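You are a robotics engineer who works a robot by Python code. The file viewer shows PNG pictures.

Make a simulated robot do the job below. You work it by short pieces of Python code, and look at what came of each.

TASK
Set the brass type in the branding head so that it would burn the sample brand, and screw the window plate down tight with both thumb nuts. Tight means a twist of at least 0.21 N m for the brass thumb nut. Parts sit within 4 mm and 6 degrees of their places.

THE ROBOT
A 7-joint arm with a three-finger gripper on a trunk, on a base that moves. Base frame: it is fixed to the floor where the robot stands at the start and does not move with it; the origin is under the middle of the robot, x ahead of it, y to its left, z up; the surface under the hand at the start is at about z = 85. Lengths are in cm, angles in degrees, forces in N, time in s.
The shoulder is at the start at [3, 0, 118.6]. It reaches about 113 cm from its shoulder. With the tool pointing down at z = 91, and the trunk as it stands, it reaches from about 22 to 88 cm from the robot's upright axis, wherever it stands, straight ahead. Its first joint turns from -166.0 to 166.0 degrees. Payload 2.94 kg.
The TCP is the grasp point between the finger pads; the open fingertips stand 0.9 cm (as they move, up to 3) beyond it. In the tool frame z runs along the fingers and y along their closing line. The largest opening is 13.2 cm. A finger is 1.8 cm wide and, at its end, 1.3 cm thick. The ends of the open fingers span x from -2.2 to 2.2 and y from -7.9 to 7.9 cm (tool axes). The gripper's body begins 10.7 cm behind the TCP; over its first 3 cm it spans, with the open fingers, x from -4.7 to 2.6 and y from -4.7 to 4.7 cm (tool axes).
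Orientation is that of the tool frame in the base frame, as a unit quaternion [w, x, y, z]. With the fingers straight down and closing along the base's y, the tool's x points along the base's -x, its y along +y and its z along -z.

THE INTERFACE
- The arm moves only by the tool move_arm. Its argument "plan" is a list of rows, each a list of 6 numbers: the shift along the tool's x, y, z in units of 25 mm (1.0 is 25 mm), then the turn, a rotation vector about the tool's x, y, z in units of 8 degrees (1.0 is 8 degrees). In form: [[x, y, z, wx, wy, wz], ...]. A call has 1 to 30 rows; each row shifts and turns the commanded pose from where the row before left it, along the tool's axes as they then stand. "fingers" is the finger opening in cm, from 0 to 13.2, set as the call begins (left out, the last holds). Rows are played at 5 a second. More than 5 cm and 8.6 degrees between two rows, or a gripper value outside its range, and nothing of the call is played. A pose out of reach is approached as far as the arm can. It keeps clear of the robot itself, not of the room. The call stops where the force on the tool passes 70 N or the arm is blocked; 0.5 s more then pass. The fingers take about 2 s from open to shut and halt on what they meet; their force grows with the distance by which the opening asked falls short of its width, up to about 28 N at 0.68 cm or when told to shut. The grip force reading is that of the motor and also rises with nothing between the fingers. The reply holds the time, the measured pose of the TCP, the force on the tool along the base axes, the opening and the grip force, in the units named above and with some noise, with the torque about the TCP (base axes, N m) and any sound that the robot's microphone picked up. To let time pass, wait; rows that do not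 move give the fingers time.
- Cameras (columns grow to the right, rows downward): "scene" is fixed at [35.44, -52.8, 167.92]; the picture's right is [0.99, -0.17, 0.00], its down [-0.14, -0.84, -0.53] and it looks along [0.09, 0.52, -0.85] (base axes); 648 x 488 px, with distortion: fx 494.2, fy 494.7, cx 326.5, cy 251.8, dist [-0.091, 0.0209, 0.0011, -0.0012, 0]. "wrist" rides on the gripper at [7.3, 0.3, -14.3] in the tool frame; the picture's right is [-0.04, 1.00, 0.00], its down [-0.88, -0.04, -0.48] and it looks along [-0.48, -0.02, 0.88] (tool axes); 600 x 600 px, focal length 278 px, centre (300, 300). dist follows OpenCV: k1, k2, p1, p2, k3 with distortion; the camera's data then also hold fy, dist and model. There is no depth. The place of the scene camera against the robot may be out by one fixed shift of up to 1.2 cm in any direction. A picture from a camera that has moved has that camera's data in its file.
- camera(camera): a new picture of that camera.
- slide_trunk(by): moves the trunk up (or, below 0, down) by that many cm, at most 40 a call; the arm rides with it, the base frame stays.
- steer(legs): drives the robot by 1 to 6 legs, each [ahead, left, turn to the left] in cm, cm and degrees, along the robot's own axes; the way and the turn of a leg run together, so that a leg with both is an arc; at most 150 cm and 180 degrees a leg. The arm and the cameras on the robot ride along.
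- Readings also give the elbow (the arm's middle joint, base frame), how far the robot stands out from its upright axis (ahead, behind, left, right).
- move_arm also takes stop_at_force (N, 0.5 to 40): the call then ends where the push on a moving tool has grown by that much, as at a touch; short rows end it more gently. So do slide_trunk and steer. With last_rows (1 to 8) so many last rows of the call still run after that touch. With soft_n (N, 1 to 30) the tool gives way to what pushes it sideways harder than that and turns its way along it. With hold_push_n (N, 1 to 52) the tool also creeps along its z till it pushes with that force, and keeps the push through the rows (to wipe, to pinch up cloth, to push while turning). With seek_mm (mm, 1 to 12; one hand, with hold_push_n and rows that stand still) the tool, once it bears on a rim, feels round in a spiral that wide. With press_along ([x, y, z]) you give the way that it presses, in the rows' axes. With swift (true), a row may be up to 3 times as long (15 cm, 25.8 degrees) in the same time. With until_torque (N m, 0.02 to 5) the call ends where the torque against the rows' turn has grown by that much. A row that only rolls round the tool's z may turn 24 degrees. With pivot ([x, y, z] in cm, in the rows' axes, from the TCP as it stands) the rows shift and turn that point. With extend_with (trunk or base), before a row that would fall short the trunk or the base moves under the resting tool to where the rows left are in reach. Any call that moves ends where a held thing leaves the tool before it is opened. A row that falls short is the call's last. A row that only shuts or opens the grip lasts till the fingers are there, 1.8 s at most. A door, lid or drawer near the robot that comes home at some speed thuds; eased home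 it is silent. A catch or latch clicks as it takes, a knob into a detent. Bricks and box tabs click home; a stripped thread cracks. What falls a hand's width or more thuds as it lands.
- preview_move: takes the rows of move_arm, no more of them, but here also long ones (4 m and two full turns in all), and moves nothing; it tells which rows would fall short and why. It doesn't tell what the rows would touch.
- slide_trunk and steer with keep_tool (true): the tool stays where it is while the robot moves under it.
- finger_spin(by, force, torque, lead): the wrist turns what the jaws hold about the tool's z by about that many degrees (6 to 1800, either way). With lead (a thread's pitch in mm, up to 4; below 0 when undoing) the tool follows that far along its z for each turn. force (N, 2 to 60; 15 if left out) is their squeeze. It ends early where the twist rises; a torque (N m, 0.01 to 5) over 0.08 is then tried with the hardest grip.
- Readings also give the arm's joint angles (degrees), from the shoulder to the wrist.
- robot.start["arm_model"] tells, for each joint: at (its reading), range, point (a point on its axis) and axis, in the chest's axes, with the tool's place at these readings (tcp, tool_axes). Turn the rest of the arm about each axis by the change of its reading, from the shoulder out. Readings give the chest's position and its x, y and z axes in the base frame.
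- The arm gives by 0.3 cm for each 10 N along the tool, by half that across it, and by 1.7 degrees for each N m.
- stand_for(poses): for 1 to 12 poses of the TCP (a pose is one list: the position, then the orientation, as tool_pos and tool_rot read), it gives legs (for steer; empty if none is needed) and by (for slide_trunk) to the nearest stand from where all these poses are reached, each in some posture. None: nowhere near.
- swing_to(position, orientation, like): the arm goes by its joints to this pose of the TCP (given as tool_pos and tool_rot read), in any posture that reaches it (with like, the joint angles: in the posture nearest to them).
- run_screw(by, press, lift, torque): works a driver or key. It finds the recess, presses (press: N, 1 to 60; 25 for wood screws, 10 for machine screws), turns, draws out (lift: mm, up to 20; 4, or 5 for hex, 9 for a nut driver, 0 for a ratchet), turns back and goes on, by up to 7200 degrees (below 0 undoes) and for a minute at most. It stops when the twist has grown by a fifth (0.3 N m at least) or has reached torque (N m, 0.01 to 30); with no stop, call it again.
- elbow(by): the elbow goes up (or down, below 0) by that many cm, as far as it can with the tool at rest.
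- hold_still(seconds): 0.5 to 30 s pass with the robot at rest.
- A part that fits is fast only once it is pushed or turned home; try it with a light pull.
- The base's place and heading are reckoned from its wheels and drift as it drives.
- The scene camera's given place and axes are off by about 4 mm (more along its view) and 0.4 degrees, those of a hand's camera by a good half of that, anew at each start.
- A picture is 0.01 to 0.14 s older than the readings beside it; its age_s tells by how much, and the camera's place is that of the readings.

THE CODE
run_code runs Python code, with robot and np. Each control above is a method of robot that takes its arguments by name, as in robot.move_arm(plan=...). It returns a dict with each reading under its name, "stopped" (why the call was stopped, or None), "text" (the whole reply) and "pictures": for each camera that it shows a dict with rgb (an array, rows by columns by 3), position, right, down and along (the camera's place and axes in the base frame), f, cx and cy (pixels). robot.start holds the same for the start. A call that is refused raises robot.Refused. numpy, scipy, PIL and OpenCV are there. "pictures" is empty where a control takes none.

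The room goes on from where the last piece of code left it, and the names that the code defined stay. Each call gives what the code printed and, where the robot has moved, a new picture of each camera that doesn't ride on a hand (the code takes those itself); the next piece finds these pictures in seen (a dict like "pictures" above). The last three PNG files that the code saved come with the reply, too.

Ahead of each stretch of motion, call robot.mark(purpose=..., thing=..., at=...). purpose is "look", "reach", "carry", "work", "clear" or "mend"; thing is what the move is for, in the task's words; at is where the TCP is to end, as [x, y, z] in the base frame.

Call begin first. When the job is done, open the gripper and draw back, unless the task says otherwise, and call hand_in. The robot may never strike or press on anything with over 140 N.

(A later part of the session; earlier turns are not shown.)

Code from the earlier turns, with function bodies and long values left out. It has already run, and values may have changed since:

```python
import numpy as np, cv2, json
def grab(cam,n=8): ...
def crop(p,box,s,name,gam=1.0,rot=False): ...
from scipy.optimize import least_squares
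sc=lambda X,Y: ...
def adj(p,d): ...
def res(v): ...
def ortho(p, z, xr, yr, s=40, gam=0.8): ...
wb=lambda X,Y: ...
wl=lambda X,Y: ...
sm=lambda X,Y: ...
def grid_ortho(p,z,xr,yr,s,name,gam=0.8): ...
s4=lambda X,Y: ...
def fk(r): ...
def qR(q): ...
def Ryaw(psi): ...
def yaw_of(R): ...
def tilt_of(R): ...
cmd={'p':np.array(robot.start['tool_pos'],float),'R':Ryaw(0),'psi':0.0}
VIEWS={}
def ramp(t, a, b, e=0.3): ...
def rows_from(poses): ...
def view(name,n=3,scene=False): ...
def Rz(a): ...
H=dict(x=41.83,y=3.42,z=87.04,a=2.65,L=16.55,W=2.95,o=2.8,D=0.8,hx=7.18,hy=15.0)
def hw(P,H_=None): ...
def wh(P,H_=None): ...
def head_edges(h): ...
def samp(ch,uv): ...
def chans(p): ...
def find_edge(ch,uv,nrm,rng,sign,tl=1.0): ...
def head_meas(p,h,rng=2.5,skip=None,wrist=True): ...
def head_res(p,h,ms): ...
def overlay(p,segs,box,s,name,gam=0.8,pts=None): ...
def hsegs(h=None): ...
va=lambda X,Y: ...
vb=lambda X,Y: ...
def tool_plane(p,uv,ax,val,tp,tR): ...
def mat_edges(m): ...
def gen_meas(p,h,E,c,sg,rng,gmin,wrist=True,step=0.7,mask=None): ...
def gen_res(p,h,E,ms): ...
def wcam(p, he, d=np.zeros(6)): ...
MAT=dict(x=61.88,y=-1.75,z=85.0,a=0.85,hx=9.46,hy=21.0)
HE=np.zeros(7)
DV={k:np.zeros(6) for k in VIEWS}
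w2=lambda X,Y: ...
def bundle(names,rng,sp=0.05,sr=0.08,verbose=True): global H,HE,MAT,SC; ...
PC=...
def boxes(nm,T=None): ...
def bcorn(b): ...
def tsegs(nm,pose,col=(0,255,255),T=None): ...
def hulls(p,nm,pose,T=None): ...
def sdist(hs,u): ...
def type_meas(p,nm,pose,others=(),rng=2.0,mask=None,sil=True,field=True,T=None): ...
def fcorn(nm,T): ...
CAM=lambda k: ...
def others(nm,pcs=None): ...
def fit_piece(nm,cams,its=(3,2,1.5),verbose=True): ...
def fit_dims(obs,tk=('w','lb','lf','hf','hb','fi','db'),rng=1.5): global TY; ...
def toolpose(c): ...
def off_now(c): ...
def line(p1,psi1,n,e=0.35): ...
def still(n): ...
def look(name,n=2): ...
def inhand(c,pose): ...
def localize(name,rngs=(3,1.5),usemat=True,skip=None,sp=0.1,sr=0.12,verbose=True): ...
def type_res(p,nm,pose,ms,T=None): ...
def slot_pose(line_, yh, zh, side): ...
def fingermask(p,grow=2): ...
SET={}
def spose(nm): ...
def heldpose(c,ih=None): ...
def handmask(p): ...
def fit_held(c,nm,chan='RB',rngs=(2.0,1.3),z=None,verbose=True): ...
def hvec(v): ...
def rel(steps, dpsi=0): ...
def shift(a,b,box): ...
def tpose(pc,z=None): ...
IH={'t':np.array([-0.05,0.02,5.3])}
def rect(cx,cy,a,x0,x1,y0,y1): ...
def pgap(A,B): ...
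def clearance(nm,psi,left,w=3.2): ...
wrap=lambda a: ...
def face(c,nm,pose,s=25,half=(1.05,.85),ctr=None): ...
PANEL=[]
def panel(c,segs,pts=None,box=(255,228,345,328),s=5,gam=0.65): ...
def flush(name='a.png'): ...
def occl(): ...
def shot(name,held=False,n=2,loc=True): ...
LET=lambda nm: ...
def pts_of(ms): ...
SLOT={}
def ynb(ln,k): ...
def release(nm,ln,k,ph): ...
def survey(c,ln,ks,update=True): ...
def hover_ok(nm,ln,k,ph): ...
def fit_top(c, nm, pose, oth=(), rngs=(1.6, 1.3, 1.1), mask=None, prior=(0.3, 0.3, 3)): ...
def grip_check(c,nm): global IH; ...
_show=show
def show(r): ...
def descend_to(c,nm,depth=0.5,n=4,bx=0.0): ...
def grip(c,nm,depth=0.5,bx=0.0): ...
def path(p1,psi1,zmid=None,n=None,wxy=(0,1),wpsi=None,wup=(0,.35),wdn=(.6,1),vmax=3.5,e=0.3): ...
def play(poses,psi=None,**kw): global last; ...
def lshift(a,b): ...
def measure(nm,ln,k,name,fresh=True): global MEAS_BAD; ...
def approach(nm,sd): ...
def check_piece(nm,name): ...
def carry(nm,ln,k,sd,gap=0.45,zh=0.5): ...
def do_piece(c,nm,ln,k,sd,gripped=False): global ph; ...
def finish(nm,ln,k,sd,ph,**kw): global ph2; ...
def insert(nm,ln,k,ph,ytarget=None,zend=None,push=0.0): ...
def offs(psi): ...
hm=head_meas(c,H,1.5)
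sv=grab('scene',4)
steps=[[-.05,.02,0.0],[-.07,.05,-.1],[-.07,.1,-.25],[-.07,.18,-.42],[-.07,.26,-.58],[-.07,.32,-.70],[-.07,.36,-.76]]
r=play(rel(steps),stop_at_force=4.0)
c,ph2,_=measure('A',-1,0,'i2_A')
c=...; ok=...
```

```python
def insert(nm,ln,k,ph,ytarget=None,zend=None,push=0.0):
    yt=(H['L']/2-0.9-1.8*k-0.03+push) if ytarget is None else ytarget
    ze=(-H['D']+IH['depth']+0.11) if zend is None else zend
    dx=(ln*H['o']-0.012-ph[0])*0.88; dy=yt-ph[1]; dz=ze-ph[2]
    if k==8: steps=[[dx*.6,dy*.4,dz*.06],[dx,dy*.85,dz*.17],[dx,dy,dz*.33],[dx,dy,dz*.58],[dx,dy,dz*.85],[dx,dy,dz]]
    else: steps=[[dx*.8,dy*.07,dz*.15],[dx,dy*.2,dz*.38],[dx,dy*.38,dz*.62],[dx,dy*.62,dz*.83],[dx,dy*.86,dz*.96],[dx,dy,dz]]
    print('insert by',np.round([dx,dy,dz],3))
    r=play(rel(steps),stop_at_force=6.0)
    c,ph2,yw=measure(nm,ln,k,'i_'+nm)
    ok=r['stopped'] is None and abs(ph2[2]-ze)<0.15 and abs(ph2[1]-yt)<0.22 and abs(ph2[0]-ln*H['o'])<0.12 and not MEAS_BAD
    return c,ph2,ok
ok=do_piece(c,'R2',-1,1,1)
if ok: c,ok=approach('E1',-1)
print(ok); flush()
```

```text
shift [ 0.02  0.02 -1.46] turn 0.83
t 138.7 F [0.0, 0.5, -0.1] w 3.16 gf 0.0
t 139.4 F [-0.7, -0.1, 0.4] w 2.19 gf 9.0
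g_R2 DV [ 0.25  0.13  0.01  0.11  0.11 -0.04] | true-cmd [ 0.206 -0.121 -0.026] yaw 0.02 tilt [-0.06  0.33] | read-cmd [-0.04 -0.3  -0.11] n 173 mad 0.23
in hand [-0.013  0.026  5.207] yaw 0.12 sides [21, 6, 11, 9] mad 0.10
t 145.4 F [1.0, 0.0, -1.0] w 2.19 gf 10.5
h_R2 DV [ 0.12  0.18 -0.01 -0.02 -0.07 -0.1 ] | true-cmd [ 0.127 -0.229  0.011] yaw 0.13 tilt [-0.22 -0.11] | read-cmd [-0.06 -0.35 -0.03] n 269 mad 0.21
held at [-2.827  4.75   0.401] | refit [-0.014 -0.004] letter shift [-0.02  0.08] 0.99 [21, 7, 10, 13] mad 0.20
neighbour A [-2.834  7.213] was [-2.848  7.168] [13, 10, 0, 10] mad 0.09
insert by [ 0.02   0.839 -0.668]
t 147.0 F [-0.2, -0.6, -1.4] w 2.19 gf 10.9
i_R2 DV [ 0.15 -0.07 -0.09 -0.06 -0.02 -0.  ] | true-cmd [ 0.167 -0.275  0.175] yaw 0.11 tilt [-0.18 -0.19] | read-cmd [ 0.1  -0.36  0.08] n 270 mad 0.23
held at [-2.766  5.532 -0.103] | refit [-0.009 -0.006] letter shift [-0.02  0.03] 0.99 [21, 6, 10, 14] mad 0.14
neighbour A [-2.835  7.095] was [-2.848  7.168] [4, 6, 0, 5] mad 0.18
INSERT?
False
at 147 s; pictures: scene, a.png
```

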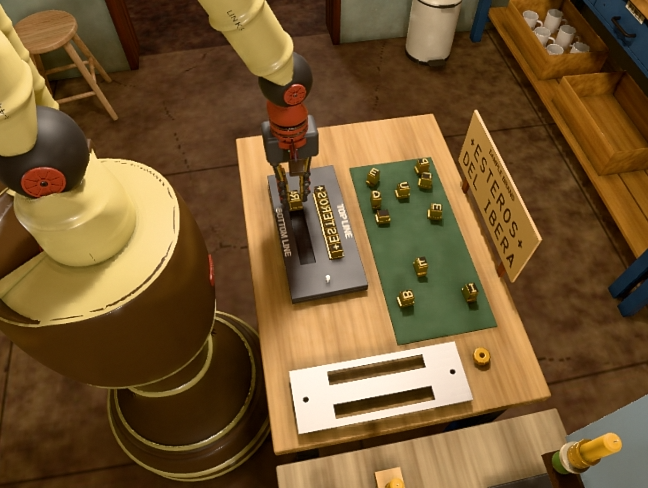

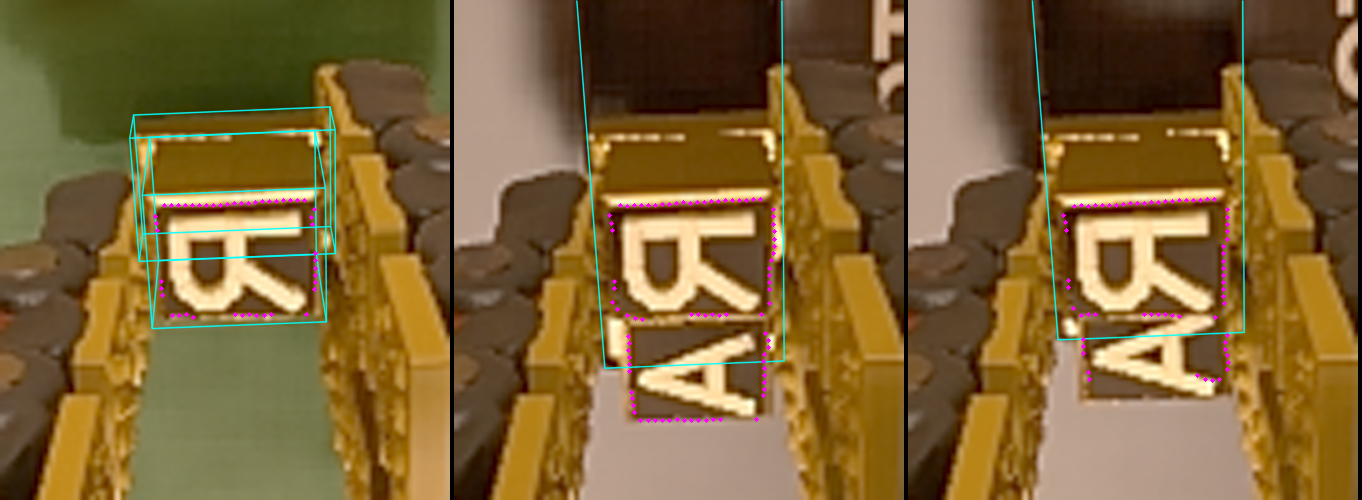

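```python
r=play(rel([[-.04,0,-.05],[-.05,0,-.14],[-.05,0,-.22]]),stop_at_force=4.0); _show(r)
PANEL.clear(); c,ph2,_=measure('R2',-1,1,'i2_R2')
ok=r['stopped'] is None and ph2[2]<-0.22
if ok: c,ok=release('R2',-1,1,ph2)
if ok: c,ok=approach('E1',-1)
print(ok); flush()
```

```text
t 148.1 F [0.7, -0.5, -1.3] w 2.19 gf 10.6
t 148.1 pos [38.7, 8.67, 92.18] err [-0.01 -0.32  0.16] yaw 93.08 tilt [-0.24 -0.25] F [0.7, -0.5, -1.3] T [-0.03, -0.04, 0.0] w 2.19 gf 10.6 stop None
    ["joints allow a turn about the tool's z of: [250.0, -90.0]"]
i2_R2 DV [ 0.12  0.06 -0.01  0.06  0.02 -0.01] | true-cmd [ 0.146 -0.259  0.135] yaw 0.09 tilt [-0.1 -0.2] | read-cmd [-0.01 -0.32  0.16] n 263 mad 0.18
held at [-2.825  5.548 -0.363] | refit [ 0.001 -0.008] letter shift [-0.04  0.05] 0.99 [21, 5, 10, 13] mad 0.10
neighbour A [-2.892  7.06 ] was [-2.848  7.168] [5, 8, 0, 4] mad 0.20
t 148.8 F [-0.3, -0.1, -0.4] w 3.15 gf 0.1
r_R2 DV [ 0.13  0.07 -0.03  0.05  0.02 -0.02] | true-cmd [ 0.116 -0.233  0.072] yaw 0.10 tilt [-0.15 -0.27] | read-cmd [-0.04 -0.3   0.11] n 261 mad 0.18
  set A dx -0.04 y 7.018 off packed -0.31 yaw -2.0 [5, 9, 0, 8] mad 0.35
  set R2 dx 0.05 y 5.462 off packed -0.07 yaw 0.8 [10, 4, 20, 13] mad 0.11
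t 152.5 F [-0.1, 0.5, -0.2] w 3.15 gf 0.0
a_E1 DV [ 0.19 -0.01 -0.08  0.04  0.05  0.1 ] | true-cmd [ 0.159 -0.214  0.065] yaw 0.04 tilt [-0.08  0.1 ] | read-cmd [-0.04 -0.39  0.08] n 172 mad 0.15
E1 [ 66.96   2.95 162.47] 97 mad px 0.19
moved [ 0.04 -0.04  0.03] edge points 94 good 84
True
at 153 s; pictures: scene, a.png
```

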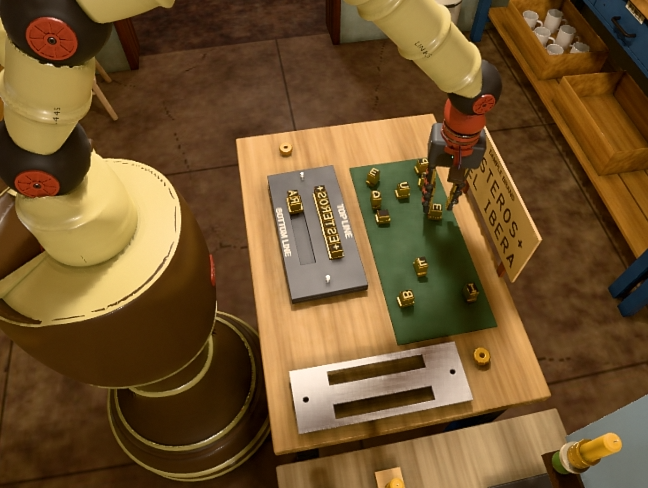

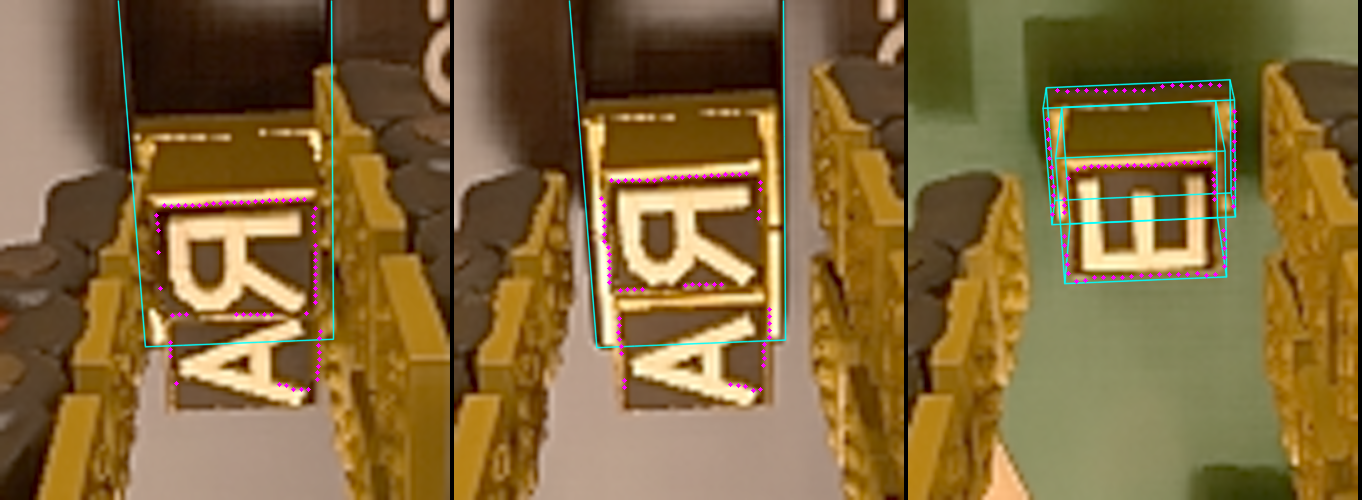

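```python
SET['A']=list(hw([-H['o'],7.29,0])[0][:2])+[H['a']]
def localize(name,rngs=(3,1.5),usemat=True,skip=None,sp=0.1,sr=0.12,verbose=True,zp=True):
    p=VIEWS[name]; d=DV.get(name,np.array([0.08,0.04,-0.03,0,0,0])).copy(); cm=p['cmd']
    for rng in rngs:
        c=wcam(p,HE,d); hm=head_meas(c,H,rng,skip=skip or p.get('skip')); mm=gen_meas(c,MAT,mat_edges(MAT),'R',1,rng,25) if usemat else []
        tp0=toolpose(wcam(p,HE))[0]; free=zp and abs(tp0[2]-cm['p'][2])<0.4
        def f(x):
            c=wcam(p,HE,x); r=head_res(c,H,hm)+gen_res(c,MAT,mat_edges(MAT),mm)
            return np.concatenate([e/0.25*min(1,np.sqrt(6/len(e))) for e in r]+[(x[:3]-[0.08,0.04,-0.03])/sp,x[3:]/sr,[free*(tp0[2]+x[2]-cm['p'][2]-0.07)/0.045]])
        s=least_squares(f,d,loss='soft_l1'); d=s.x
    DV[name]=d; c=wcam(p,HE,d); tp,tR=toolpose(c)
    if verbose: print(name,'true-cmd',np.round(tp-cm['p'],3),'yaw %.2f'%((yaw_of(tR)-cm['psi']+180)%360-180),'tilt',np.round(tilt_of(tR),2),'n',len(s.fun),'mad %.2f'%np.median(abs(s.fun)))
    return c
def survey(c,ln,ks,update=True):
    pts=[]; ok=True; ks=list(ks); ynext=None
    for j in ks[::-1]:
        n2=SLOT[(ln,j)]; q0=wh(spose(n2)[0])[0]
        if ynext is not None and q0[1]<ynext+1.8: SET[n2]=list(hw([q0[0],ynext+1.8,0])[0][:2])+[H['a']]
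        oth=[(q,spose(q)) for q in SET if q!=n2 and (n2=='_' or q=='_')]
        p2,m2,s2,mad=fit_top(c,n2,spose(n2),oth,mask=fingermask(c,0),prior=(.1,.15,1.5)); q=wh(p2[0])[0]
        yaw=np.degrees(np.arctan2(p2[1][1,0],p2[1][0,0]))-H['a']
        print('  set',n2,'dx %.2f'%(q[0]-ln*H['o']),'y %.3f'%q[1],'off packed %.2f'%(q[1]-(H['L']/2-0.9-1.8*j)),'yaw %.1f'%yaw,s2,'mad %.2f'%mad)
        if m2: pts.append(pts_of(m2))
        good=s2[0]+s2[2]>=10 and s2[1]+s2[3]>=6 and mad<0.33
        if update and good: SET[n2]=list(p2[0][:2])+[H['a']]
        if j==ks[-1]: ok=good
        ynext=wh(spose(n2)[0])[0][1]
    panel(c,[s for s,kk in zip(hsegs(),head_edges(H)) if not kk.endswith('f')],np.vstack(pts) if pts else None)
    return ok
def finish(nm,ln,k,sd,ph,**kw):
    global ph2
    kw.setdefault('push',0.09); kw.setdefault('zend',-H['D']+IH['depth']+0.07)
    c,ph2,ok=insert(nm,ln,k,ph,**kw)
    if not ok: print('INSERT?'); return False
    PANEL.pop(-1)
    c,ok=release(nm,ln,k,ph2)
    if not ok: print('SEAT?')
    return ok
ok=do_piece(c,'E1',-1,2,-1)
if ok: c,ok=approach('B',-1)
print(ok); flush()
```

```text
shift [ 0.05  0.15 -1.44] turn -0.02
t 153.6 F [-0.2, 0.0, -0.5] w 3.15 gf 0.2
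t 155.4 F [-0.9, 0.5, -0.9] w 2.2 gf 11.3
g_E1 true-cmd [ 0.187 -0.222  0.058] yaw 0.07 tilt [-0.22 -0.02] n 152 mad 0.15
in hand [0.069 0.023 5.319] yaw -0.28 sides [21, 6, 2, 12] mad 0.09
t 160.8 F [1.1, 0.2, -1.2] w 2.2 gf 10.8
h_E1 true-cmd [ 0.146 -0.273  0.084] yaw 0.02 tilt [-0.23  0.14] n 274 mad 0.15
held at [-2.7    3.109  0.474] | refit [ 0.009 -0.027] letter shift [-0.   -0.17] 0.92 [18, 7, 2, 13] mad 0.19
neighbour R2 [-2.802  5.438] was [-2.742  5.462] [19, 13, 1, 7] mad 0.11
insert by [-0.092  0.679 -0.892]
t 162.3 F [1.0, -3.1, -0.6] w 2.2 gf 11.2
i_E1 true-cmd [ 0.086 -0.338  0.076] yaw -0.02 tilt [-0.1   0.04] n 272 mad 0.19
held at [-2.842  3.717 -0.426] | refit [ 0.014 -0.024] letter shift [ 0.01 -0.18] 0.92 [18, 6, 2, 14] mad 0.16
neighbour R2 [-2.824  5.495] was [-2.742  5.462] [20, 6, 0, 5] mad 0.10
t 163.0 F [0.2, -0.3, 0.2] w 3.14 gf 0.1
r_E1 true-cmd [ 0.031 -0.3    0.027] yaw 0.06 tilt [-0.12 -0.11] n 305 mad 0.18
  set E1 dx 0.08 y 3.666 off packed -0.06 yaw 0.3 [20, 1, 1, 7] mad 0.11
  set R2 dx -0.03 y 5.481 off packed -0.05 yaw -0.3 [20, 15, 1, 6] mad 0.11
  set A dx 0.04 y 7.289 off packed -0.04 yaw -0.2 [21, 7, 14, 17] mad 0.20
t 167.4 F [0.2, 0.3, -1.0] w 3.14 gf 0.0
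a_B true-cmd [ 0.026 -0.157  0.068] yaw -0.35 tilt [-0.14  0.05] n 151 mad 0.24
B [ 56.11 -15.04   5.04] 100 mad px 0.21
moved [-0.01  0.04 -0.14] edge points 97 good 92
True
at 167 s; pictures: scene, a.png
```

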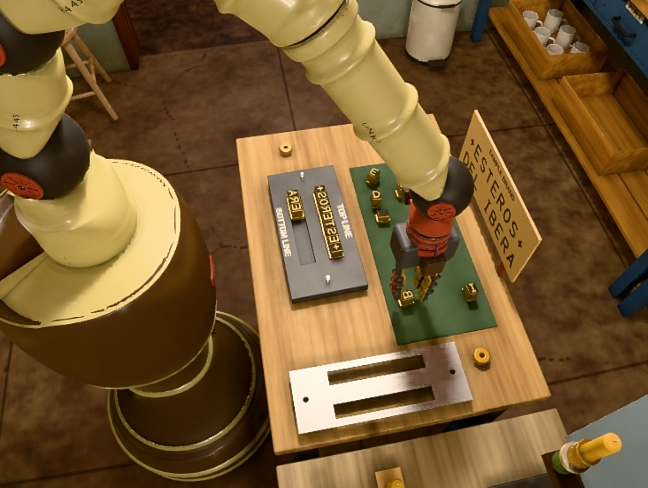

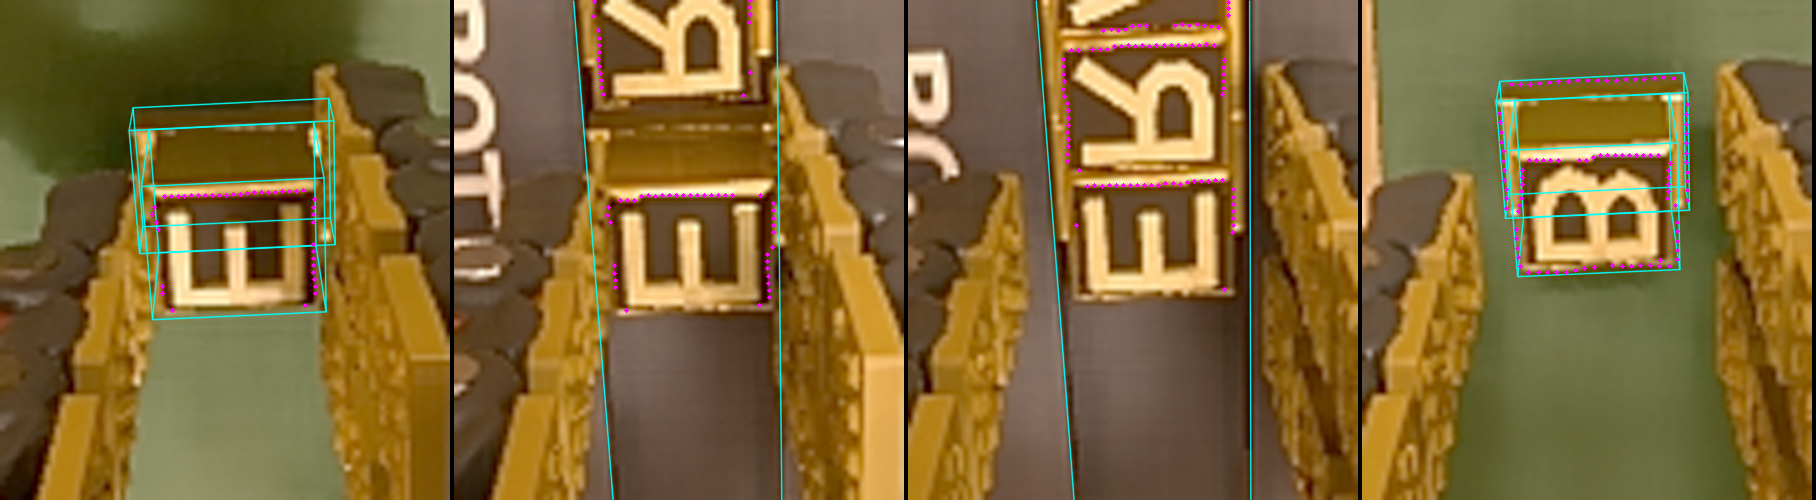

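```python
def offs(psi): return np.array([0.09,-0.17,0.07])+np.array([0.04,0.02,0])*np.sin(np.radians(psi))
_finish=finish
def finish(nm,ln,k,sd,ph,**kw):
    kw.setdefault('push',0.08 if sd>0 else 0.04); return _finish(nm,ln,k,sd,ph,**kw)
ok=do_piece(c,'B',-1,3,-1)
if ok: c,ok=approach('I',1)
print(ok); flush()
```

```text
shift [-0.01 -0.04 -1.44] turn 0.21
t 168.5 F [-0.3, -0.3, -0.4] w 3.14 gf 0.1
t 169.9 F [0.0, 0.7, 2.0] w 2.18 gf 10.9
g_B true-cmd [ 0.023 -0.227  0.042] yaw -0.06 tilt [0.   0.08] n 130 mad 0.20
in hand [0.103 0.035 5.3  ] yaw 0.05 sides [19, 11, 2, 9] mad 0.20
t 174.9 F [0.9, -0.4, -1.5] w 2.18 gf 11.4
h_B true-cmd [ 0.16  -0.278  0.044] yaw 0.17 tilt [-0.31 -0.09] n 257 mad 0.17
held at [-2.717  1.315  0.433] | refit [-0.003 -0.002] letter shift [-0.02  0.11] 0.94 [20, 11, 2, 10] mad 0.20
neighbour E1 [-2.719  3.682] was [-2.716  3.666] [19, 2, 0, 12] mad 0.08
insert by [-0.077  0.623 -0.834]
t 176.5 F [3.3, -0.9, -0.3] w 2.18 gf 11.0
i_B true-cmd [ 0.097 -0.324  0.021] yaw 0.13 tilt [-0.03 -0.15] n 268 mad 0.16
held at [-2.836  1.889 -0.423] | refit [-0.01  -0.001] letter shift [-0.    0.12] 0.95 [20, 10, 2, 7] mad 0.16
neighbour E1 [-2.701  3.693] was [-2.716  3.666] [21, 0, 0, 3] mad 0.10
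t 177.2 F [0.4, 0.3, 0.4] w 3.15 gf 0.0
r_B true-cmd [ 0.044 -0.303 -0.043] yaw 0.13 tilt [-0.1  -0.18] n 295 mad 0.15
  set B dx -0.01 y 1.846 off packed -0.08 yaw -0.8 [20, 6, 1, 13] mad 0.11
  set E1 dx 0.09 y 3.686 off packed -0.04 yaw 0.1 [21, 0, 2, 11] mad 0.09
  set R2 dx 0.01 y 5.495 off packed -0.03 yaw -0.4 [22, 14, 2, 17] mad 0.32
t 182.4 F [0.5, 0.1, -0.4] w 3.15 gf 0.1
a_I true-cmd [ 0.174 -0.164  0.063] yaw -0.25 tilt [ 0.09 -0.1 ] n 63 mad 0.29
I [ 68.23 -15.82 -85.29] 115 mad px 0.16
moved [-0.04 -0.1  -2.53] edge points 112 good 100
True
at 182 s; pictures: scene, a.png
```

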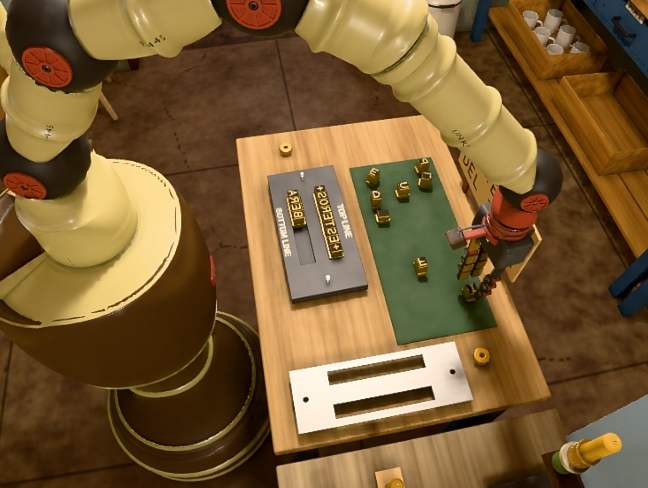

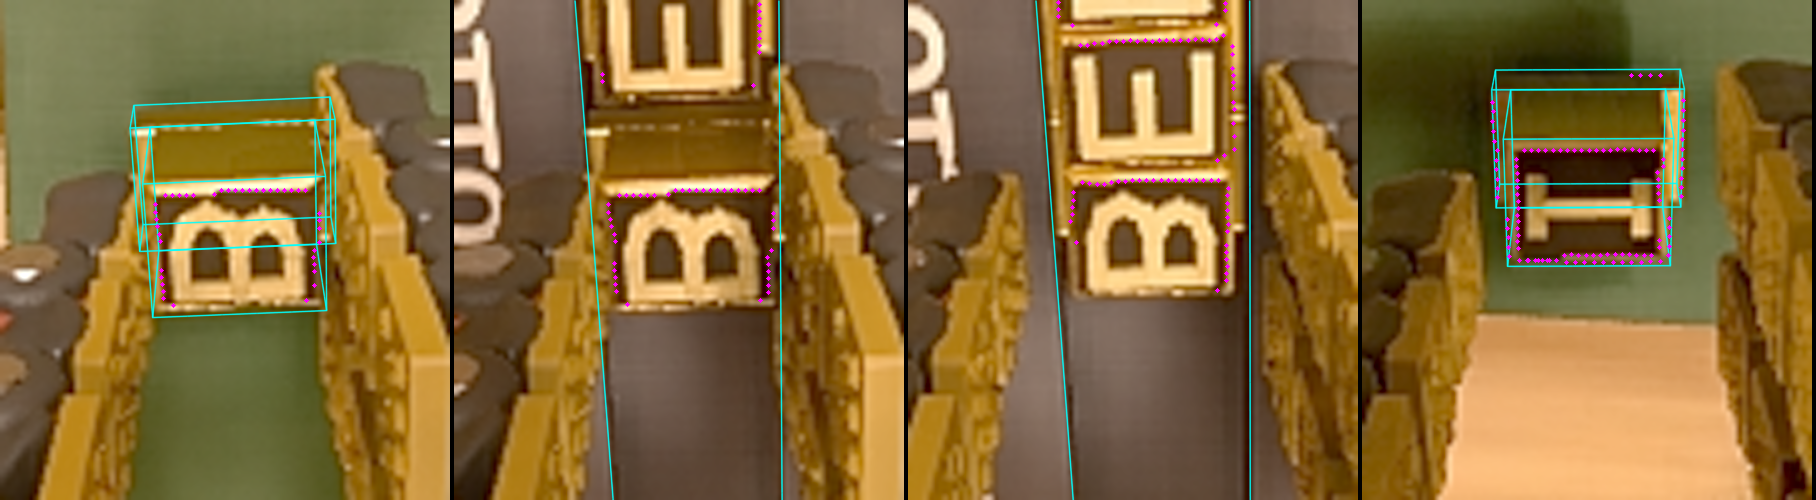

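```python
def insert(nm,ln,k,ph,ytarget=None,zend=None,push=0.0):
    yt=(H['L']/2-0.9-1.8*k-0.03+push) if ytarget is None else ytarget
    ze=(-H['D']+IH['depth']+0.07) if zend is None else zend
    dx=(ln*H['o']-ph[0])*0.65+(-0.03 if cmd['psi']>0 else 0.0); dy=yt-ph[1]; dz=ze-ph[2]
    if k==8: steps=[[dx*.6,dy*.4,dz*.06],[dx,dy*.85,dz*.17],[dx,dy,dz*.33],[dx,dy,dz*.58],[dx,dy,dz*.85],[dx,dy,dz]]
    elif dy>1.2: steps=[[dx*.8,dy*.02,dz*.2],[dx,dy*.06,dz*.5],[dx,dy*.13,dz*.8],[dx,dy*.25,dz*.96],[dx,dy*.42,dz],[dx,dy*.6,dz],[dx,dy*.77,dz],[dx,dy*.9,dz],[dx,dy*.97,dz],[dx,dy,dz]]
    else: steps=[[dx*.8,dy*.07,dz*.15],[dx,dy*.2,dz*.38],[dx,dy*.38,dz*.62],[dx,dy*.62,dz*.83],[dx,dy*.86,dz*.96],[dx,dy,dz]]
    print('insert by',np.round([dx,dy,dz],3))
    r=play(rel(steps),stop_at_force=6.0)
    c,ph2,yw=measure(nm,ln,k,'i_'+nm)
    ok=r['stopped'] is None and abs(ph2[2]-ze)<0.15 and abs(ph2[1]-yt)<0.22 and abs(ph2[0]-ln*H['o'])<0.12 and not MEAS_BAD
    return c,ph2,ok
ok=do_piece(c,'I',-1,4,1)
if ok: c,ok=approach('_',1)
print(ok); flush()
```

```text
shift [-0.19 -0.13 -1.43] turn -2.29
t 183.7 F [0.7, 0.1, 0.1] w 3.15 gf 0.1
t 184.4 F [0.2, 0.1, 0.8] w 2.24 gf 8.5
g_I true-cmd [ 0.122 -0.204  0.073] yaw 0.15 tilt [-0.24 -0.03] n 61 mad 0.25
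in hand [-0.133  0.024  5.335] yaw -0.29 sides [20, 14, 20, 12] mad 0.12
t 190.7 F [0.0, -1.0, -1.7] w 2.24 gf 10.8
h_I true-cmd [ 0.131 -0.293 -0.096] yaw -0.23 tilt [-0.21  0.01] n 276 mad 0.20
held at [-2.824 -0.548  0.294] | refit [-0.022 -0.013] letter shift [-0.07 -0.14] 0.97 [20, 5, 20, 10] mad 0.33
neighbour B [-2.763  1.903] was [-2.799  1.846] [1, 5, 0, 7] mad 0.21
insert by [-0.009  0.727 -0.729]
t 192.1 F [-0.6, -1.9, -1.1] w 2.24 gf 11.2
i_I true-cmd [ 0.169 -0.291  0.032] yaw -0.26 tilt [-0.13 -0.08] n 258 mad 0.24
held at [-2.782  0.171 -0.307] | refit [ 0.   -0.01] letter shift [-0.1  -0.14] 0.97 [20, 5, 18, 10] mad 0.20
neighbour B [-2.803  1.995] was [-2.799  1.846] [5, 7, 0, 4] mad 0.12
t 193.0 F [-0.2, 0.0, -0.1] w 3.16 gf 0.1
r_I true-cmd [ 0.159 -0.272 -0.017] yaw -0.22 tilt [-0.17 -0.22] n 263 mad 0.24
  set I dx -0.10 y 0.134 off packed 0.01 yaw -0.0 [13, 14, 20, 7] mad 0.28
  set B dx -0.09 y 1.944 off packed 0.02 yaw 0.3 [10, 13, 19, 3] mad 0.18
  set E1 dx -0.09 y 3.741 off packed 0.01 yaw 1.1 [11, 6, 17, 1] mad 0.30
t 195.4 F [-0.6, 0.5, 0.4] w 3.16 gf 0.1
a__ true-cmd [ 0.144 -0.146  0.049] yaw -0.17 tilt [-0.02 -0.19] n 251 mad 0.21
_ [56.11  3.86 -2.  ] 121 mad px 0.20
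moved [-0.01  0.   -0.67] edge points 118 good 90
True
at 195 s; pictures: scene, a.png
```

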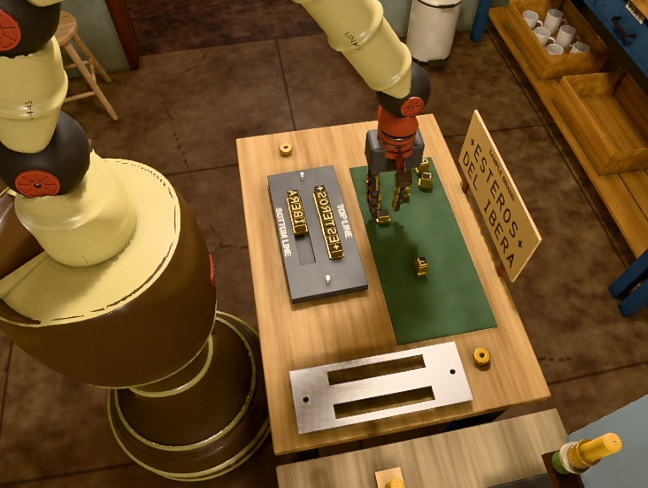

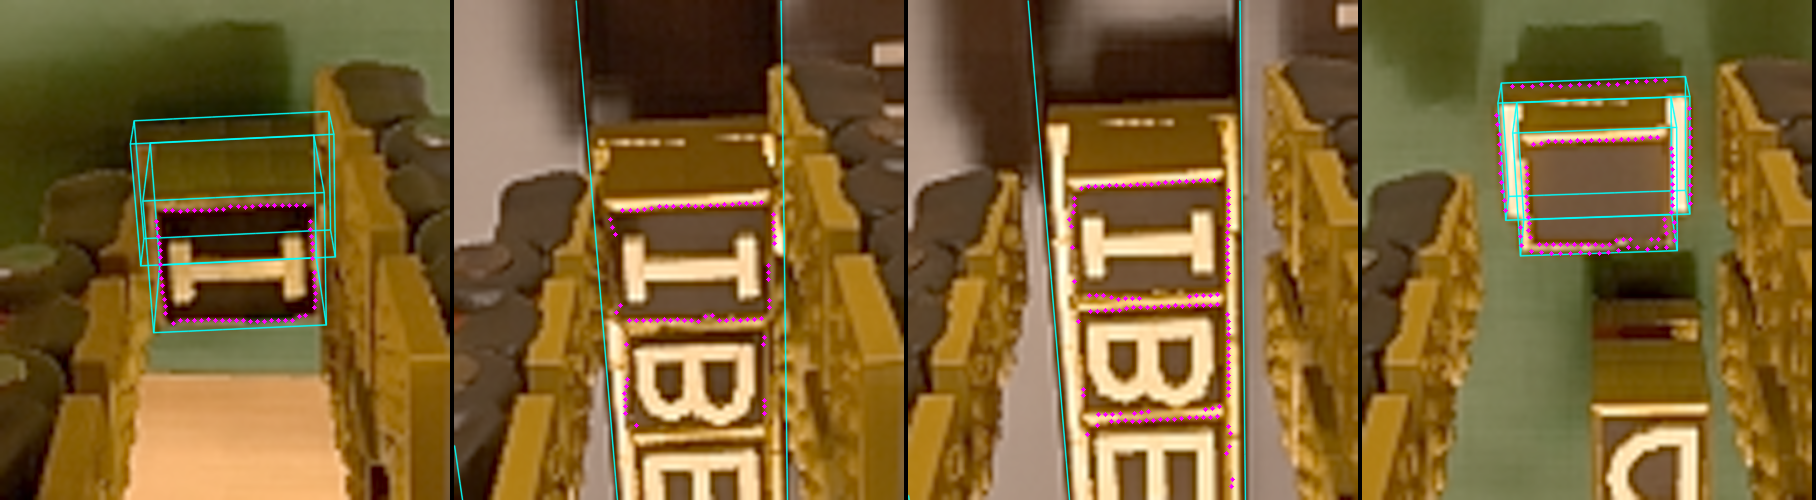

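```python
ok=grip(c,'_',0.6,bx=0.0)
if ok:
    c,ph,yw=carry('_',-1,5,1,gap=1.75); g=ynb(-1,5)-1.8-ph[1]; print('gap',g)
    ok=abs(ph[0]+H['o'])<0.3 and 1.45<g<2.1 and 0.25<ph[2]<0.8 and not MEAS_BAD
if ok: ok=finish('_',-1,5,1,ph,ytarget=ph[1]+0.05,zend=-H['D']+0.03)
print(ok); flush()
```

```text
shift [-0.01  0.01 -2.26] turn -0.50
t 196.6 F [-0.9, 1.5, -0.8] w 3.16 gf 0.1
t 198.1 F [0.3, 0.1, 2.1] w 2.2 gf 11.6
g__ true-cmd [ 0.16  -0.237  0.044] yaw -0.19 tilt [-0.18  0.1 ] n 200 mad 0.24
in hand [-0.056  0.041  4.476] yaw -0.20 sides [21, 14, 20, 14] mad 0.19
t 201.0 F [0.1, 0.3, -0.6] w 2.2 gf 10.8
h__ true-cmd [ 0.168 -0.254  0.049] yaw 0.12 tilt [-0.28 -0.03] n 272 mad 0.26
held at [-2.781 -3.522  0.439] | refit [ 0.003 -0.001] letter shift [0. 0.] 1.00 [21, 9, 20, 14] mad 0.17
neighbour I [-2.907  0.181] was [-2.892  0.134] [17, 12, 18, 2] mad 0.31
gap 1.8568570789081094
insert by [-0.037  0.05  -1.445]
t 202.6 F [0.6, -0.1, -0.3] w 2.2 gf 10.8
i__ true-cmd [ 0.219 -0.216  0.026] yaw 0.11 tilt [-0.16 -0.09] n 235 mad 0.29
held at [-2.756 -3.443 -1.028] | refit [ 0.003 -0.002] letter shift [0. 0.] 1.00 [21, 13, 20, 14] mad 0.11
neighbour I [-2.86   0.174] was [-2.892  0.134] [19, 7, 19, 4] mad 0.30
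t 203.3 F [-0.3, 0.8, 0.0] w 3.14 gf 0.0
r__ true-cmd [ 0.207 -0.224 -0.018] yaw 0.12 tilt [-0.26 -0.15] n 239 mad 0.31
  set _ dx 0.04 y -3.432 off packed -1.76 yaw 0.5 [16, 9, 21, 14] mad 0.20
  set I dx -0.05 y 0.182 off packed 0.05 yaw 0.7 [19, 6, 19, 4] mad 0.29
  set B dx -0.06 y 1.965 off packed 0.04 yaw 0.3 [4, 11, 18, 1] mad 0.10
True
at 203 s; pictures: scene, a.png
```

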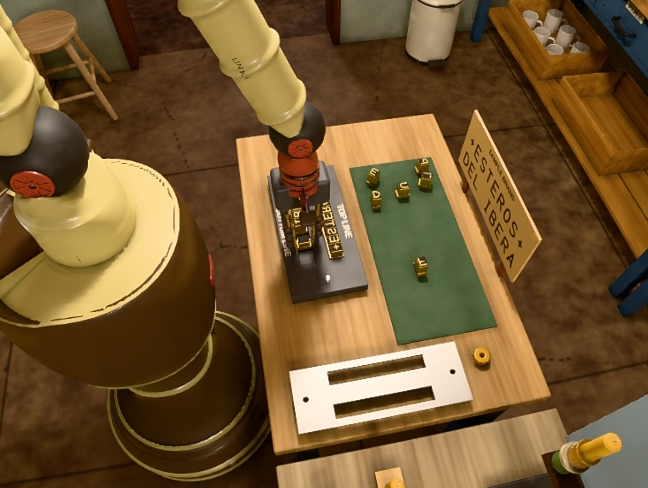

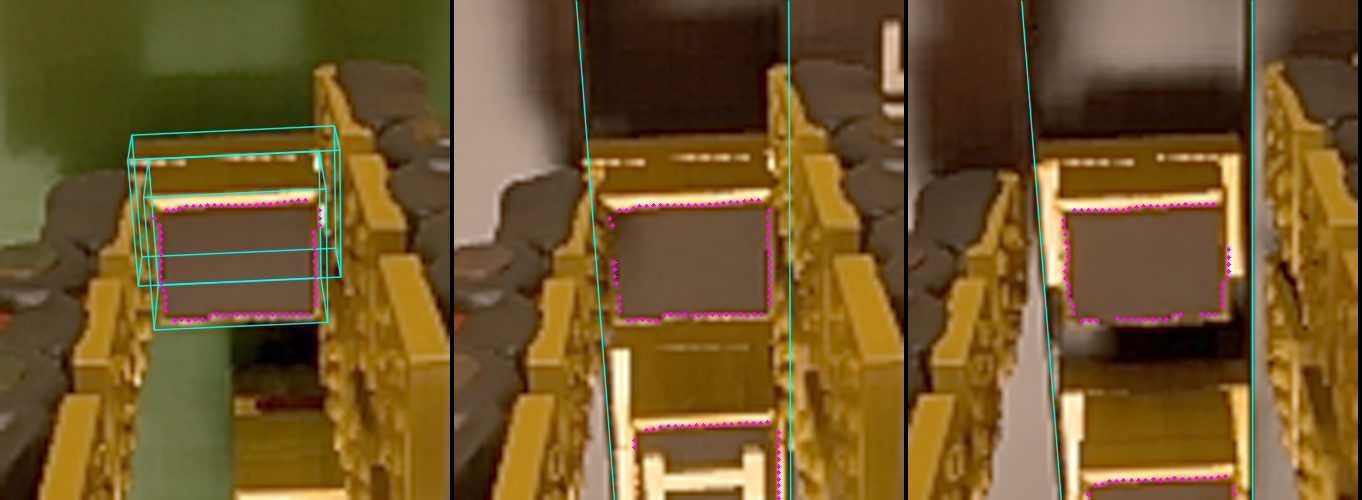

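```python
c,ok=approach('L',-1)
ms=fit_piece('P',[c],its=(2,1.5)); print(ok,clearance('L',wrap(PC['L'][2]-90),list(PC),3.15)); flush()
overlay(c,tsegs('P',tpose(PC['P']))+tsegs('L',tpose(PC['L'])),(245,230,365,360),6,'b.png',0.65)
```

```text
t 207.0 F [0.3, -0.9, -1.0] w 3.14 gf 0.1
a_L true-cmd [ 0.164 -0.305 -0.072] yaw -0.07 tilt [-0.02  0.07] n 118 mad 0.16
L [ 67.25  11.33 157.58] 100 mad px 0.17
moved [ 0.   -0.05 -1.2 ] edge points 97 good 92
P [67.6  15.32  5.95] 57 mad px 0.13
True (np.float64(0.3), 'P')
at 207 s; pictures: scene, a.png, b.png
```

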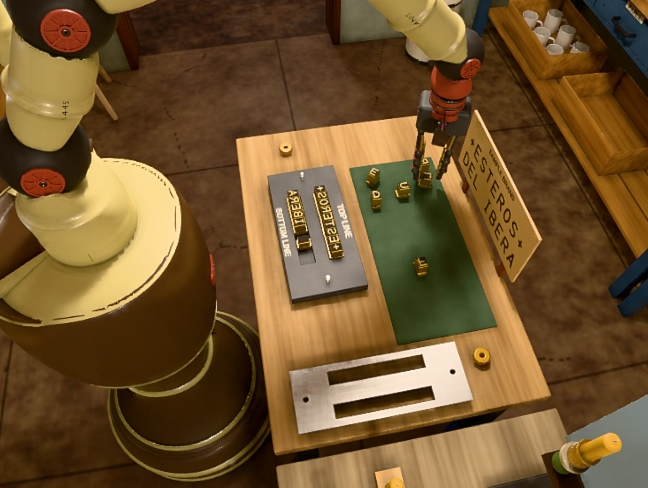

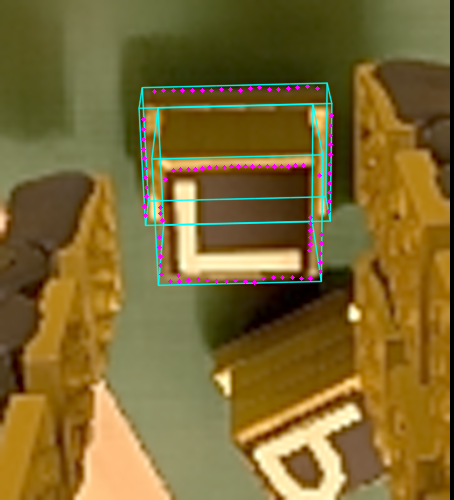

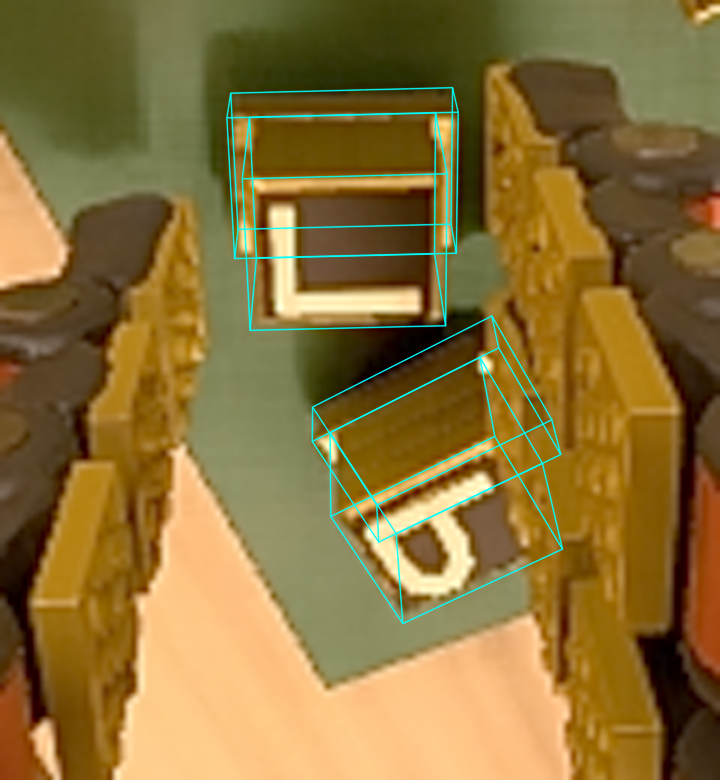

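```python
ok=grip(c,'L',0.54,bx=-0.07)
if ok:
    c,ph,yw=carry('L',-1,6,-1); ok=hover_ok('L',-1,6,ph) and not MEAS_BAD
if ok:
    c,ph2,ok=insert('L',-1,6,ph,zend=-0.9,push=0.06)
print(ok); flush()
```

```text
shift [-0.04  0.02 -1.3 ] turn -1.13
t 208.0 F [-0.7, 0.2, -0.3] w 3.14 gf 0.0
t 209.3 F [-0.6, -0.3, 0.3] w 2.22 gf 11.4
g_L true-cmd [ 0.158 -0.261 -0.047] yaw 0.08 tilt [ 0.24 -0.23] n 76 mad 0.17
in hand [-0.059  0.035  5.35 ] yaw -0.54 sides [20, 6, 2, 12] mad 0.09
t 214.4 F [0.1, 0.0, -0.3] w 2.22 gf 11.0
h_L true-cmd [ 0.072 -0.338 -0.03 ] yaw 0.02 tilt [-0.35 -0.13] n 199 mad 0.16
held at [-2.811 -5.845  0.36 ] | refit [-0.001 -0.011] letter shift [0.06 0.05] 0.96 [20, 5, 2, 9] mad 0.16
neighbour _ [-2.76  -3.473] was [-2.756 -3.432] [20, 15, 14, 14] mad 0.18
insert by [ 0.012  2.403 -1.26 ]
t 216.7 F [0.3, -2.0, -1.0] w 2.22 gf 11.0
i_L true-cmd [ 0.043 -0.388  0.002] yaw -0.04 tilt [-0.02  0.04] n 191 mad 0.22
held at [-2.797 -3.477 -0.868] | refit [ 0.006 -0.011] letter shift [0.05 0.05] 0.97 [20, 6, 2, 12] mad 0.17
neighbour _ [-2.756 -3.432] was [-2.756 -3.432] [0, 0, 0, 0] mad 0.00
True
at 217 s; pictures: scene, a.png
```

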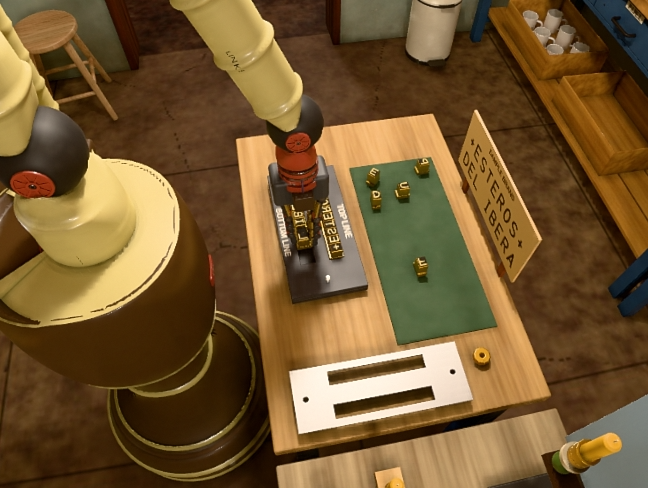

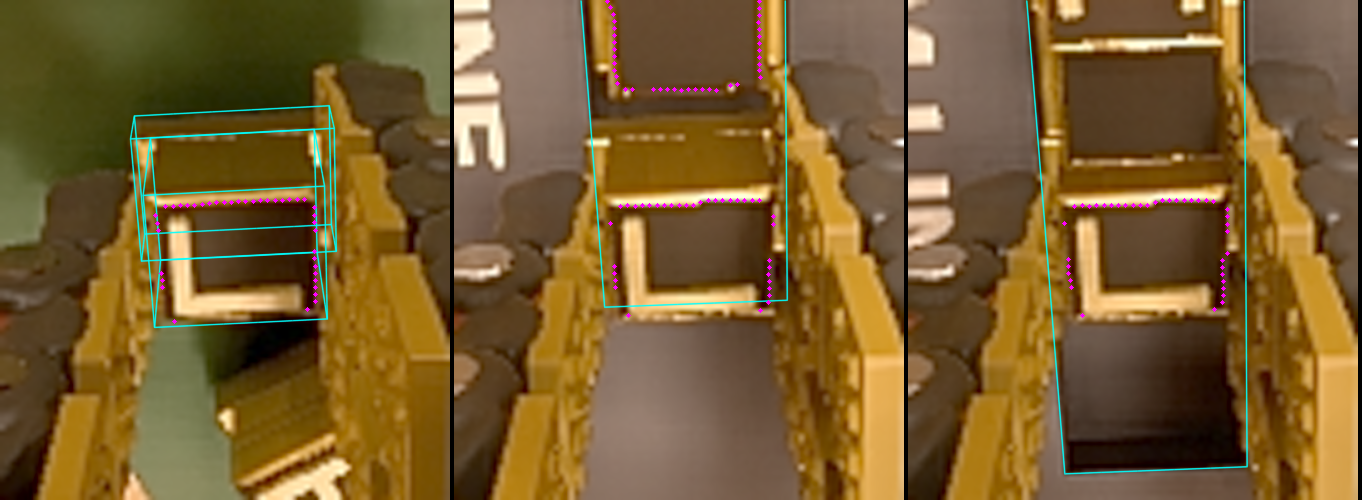

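```python
SET['_']=list(hw([-H['o'],-1.68,0])[0][:2])+[H['a']]
c,ok=release('L',-1,6,ph2)
dlt=np.array([0.03,-0.11,-0.07]); cmd['p']=cmd['p']+dlt   # re-sync my copy of the commanded pose
if ok: c,ok=approach('E4',1)
print(ok); flush()
```

```text
t 217.5 F [0.4, 0.2, 0.0] w 3.17 gf 0.0
r_L true-cmd [ 0.036 -0.295  0.04 ] yaw -0.03 tilt [-0.15 -0.05] n 205 mad 0.23
  set L dx -0.01 y -3.492 off packed -0.02 yaw 0.0 [20, 6, 1, 7] mad 0.12
  set _ dx 0.01 y -1.667 off packed 0.00 yaw -0.9 [0, 11, 19, 13] mad 0.11
  set I dx -0.06 y 0.130 off packed 0.00 yaw 0.2 [22, 11, 21, 5] mad 0.10
t 220.4 F [0.2, -0.6, -0.4] w 3.17 gf 0.0
a_E4 true-cmd [-0.041 -0.128  0.037] yaw -0.20 tilt [-0.18  0.03] n 231 mad 0.24
E4 [  56.36   14.11 -132.87] 101 mad px 0.14
moved [0.02 0.01 0.2 ] edge points 98 good 93
True
at 220 s; pictures: scene, a.png
```

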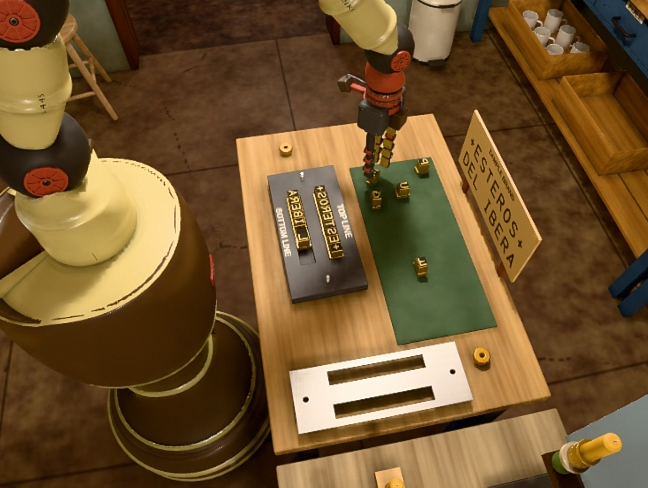

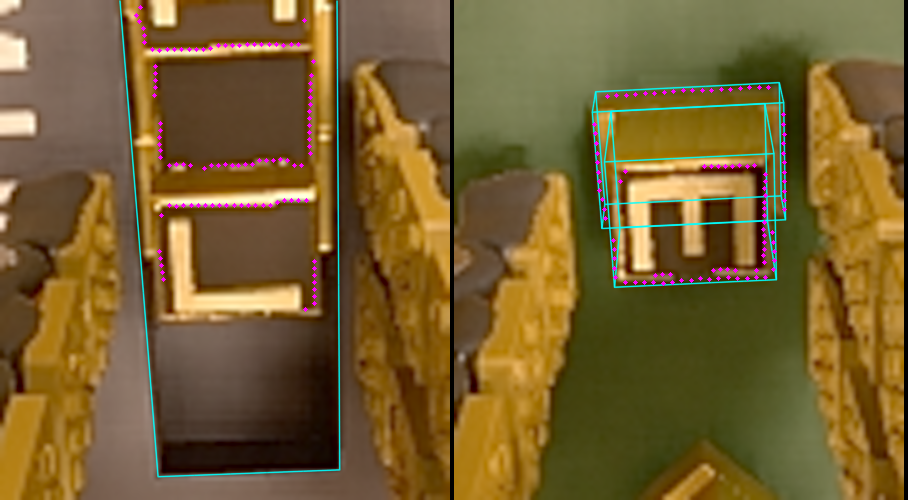

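```python
ok=do_piece(c,'E4',-1,7,1)
if ok: c,ok=approach('D',1)
print(ok); flush()
```

```text
shift [ 0.07 -0.01 -1.41] turn 0.41
t 221.7 F [-0.3, -0.4, 0.4] w 3.17 gf 0.1
t 223.0 F [0.2, -1.4, 0.4] w 2.19 gf 11.2
g_E4 true-cmd [-0.049 -0.082  0.029] yaw -0.17 tilt [-0.26 -0.14] n 216 mad 0.26
in hand [-0.069  0.039  5.318] yaw 0.53 sides [20, 6, 15, 13] mad 0.19
t 227.5 F [-0.8, 0.0, -0.8] w 2.19 gf 11.1
h_E4 true-cmd [ 0.036 -0.166  0.064] yaw -0.22 tilt [-0.37 -0.16] n 246 mad 0.24
held at [-2.92  -5.768  0.454] | refit [ 0.005 -0.006] letter shift [0.06 0.32] 0.87 [20, 7, 13, 8] mad 0.14
neighbour L [-2.864 -3.439] was [-2.807 -3.492] [11, 11, 0, 8] mad 0.13
insert by [ 0.053  0.546 -0.872]
t 229.0 F [1.0, -2.3, -2.7] w 2.19 gf 11.2
i_E4 true-cmd [ 0.107 -0.16   0.057] yaw -0.23 tilt [-0.31 -0.28] n 225 mad 0.24
held at [-2.79  -5.231 -0.425] | refit [ 0.01  -0.007] letter shift [0.05 0.36] 0.87 [20, 6, 12, 10] mad 0.11
neighbour L [-2.799 -3.411] was [-2.807 -3.492] [11, 3, 0, 10] mad 0.08
t 230.0 F [0.3, -0.4, 0.6] w 3.17 gf 0.1
r_E4 true-cmd [ 0.107 -0.064  0.127] yaw -0.09 tilt [-0.29 -0.15] n 234 mad 0.28
  set E4 dx -0.10 y -5.219 off packed 0.05 yaw -0.2 [9, 14, 20, 0] mad 0.07
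  set L dx -0.06 y -3.432 off packed 0.04 yaw -0.1 [13, 13, 19, 5] mad 0.11
  set _ dx 0.05 y -1.644 off packed 0.03 yaw -2.4 [7, 8, 0, 7] mad 0.13
t 234.2 F [0.1, -0.9, -0.4] w 3.17 gf 0.0
a_D true-cmd [ 0.061 -0.219 -0.008] yaw -0.05 tilt [-0.03 -0.09] n 230 mad 0.12
D [ 55.54   8.12 -92.81] 116 mad px 0.20
moved [-0.02  0.02 -0.24] edge points 113 good 110
True
at 234 s; pictures: scene, a.png
```

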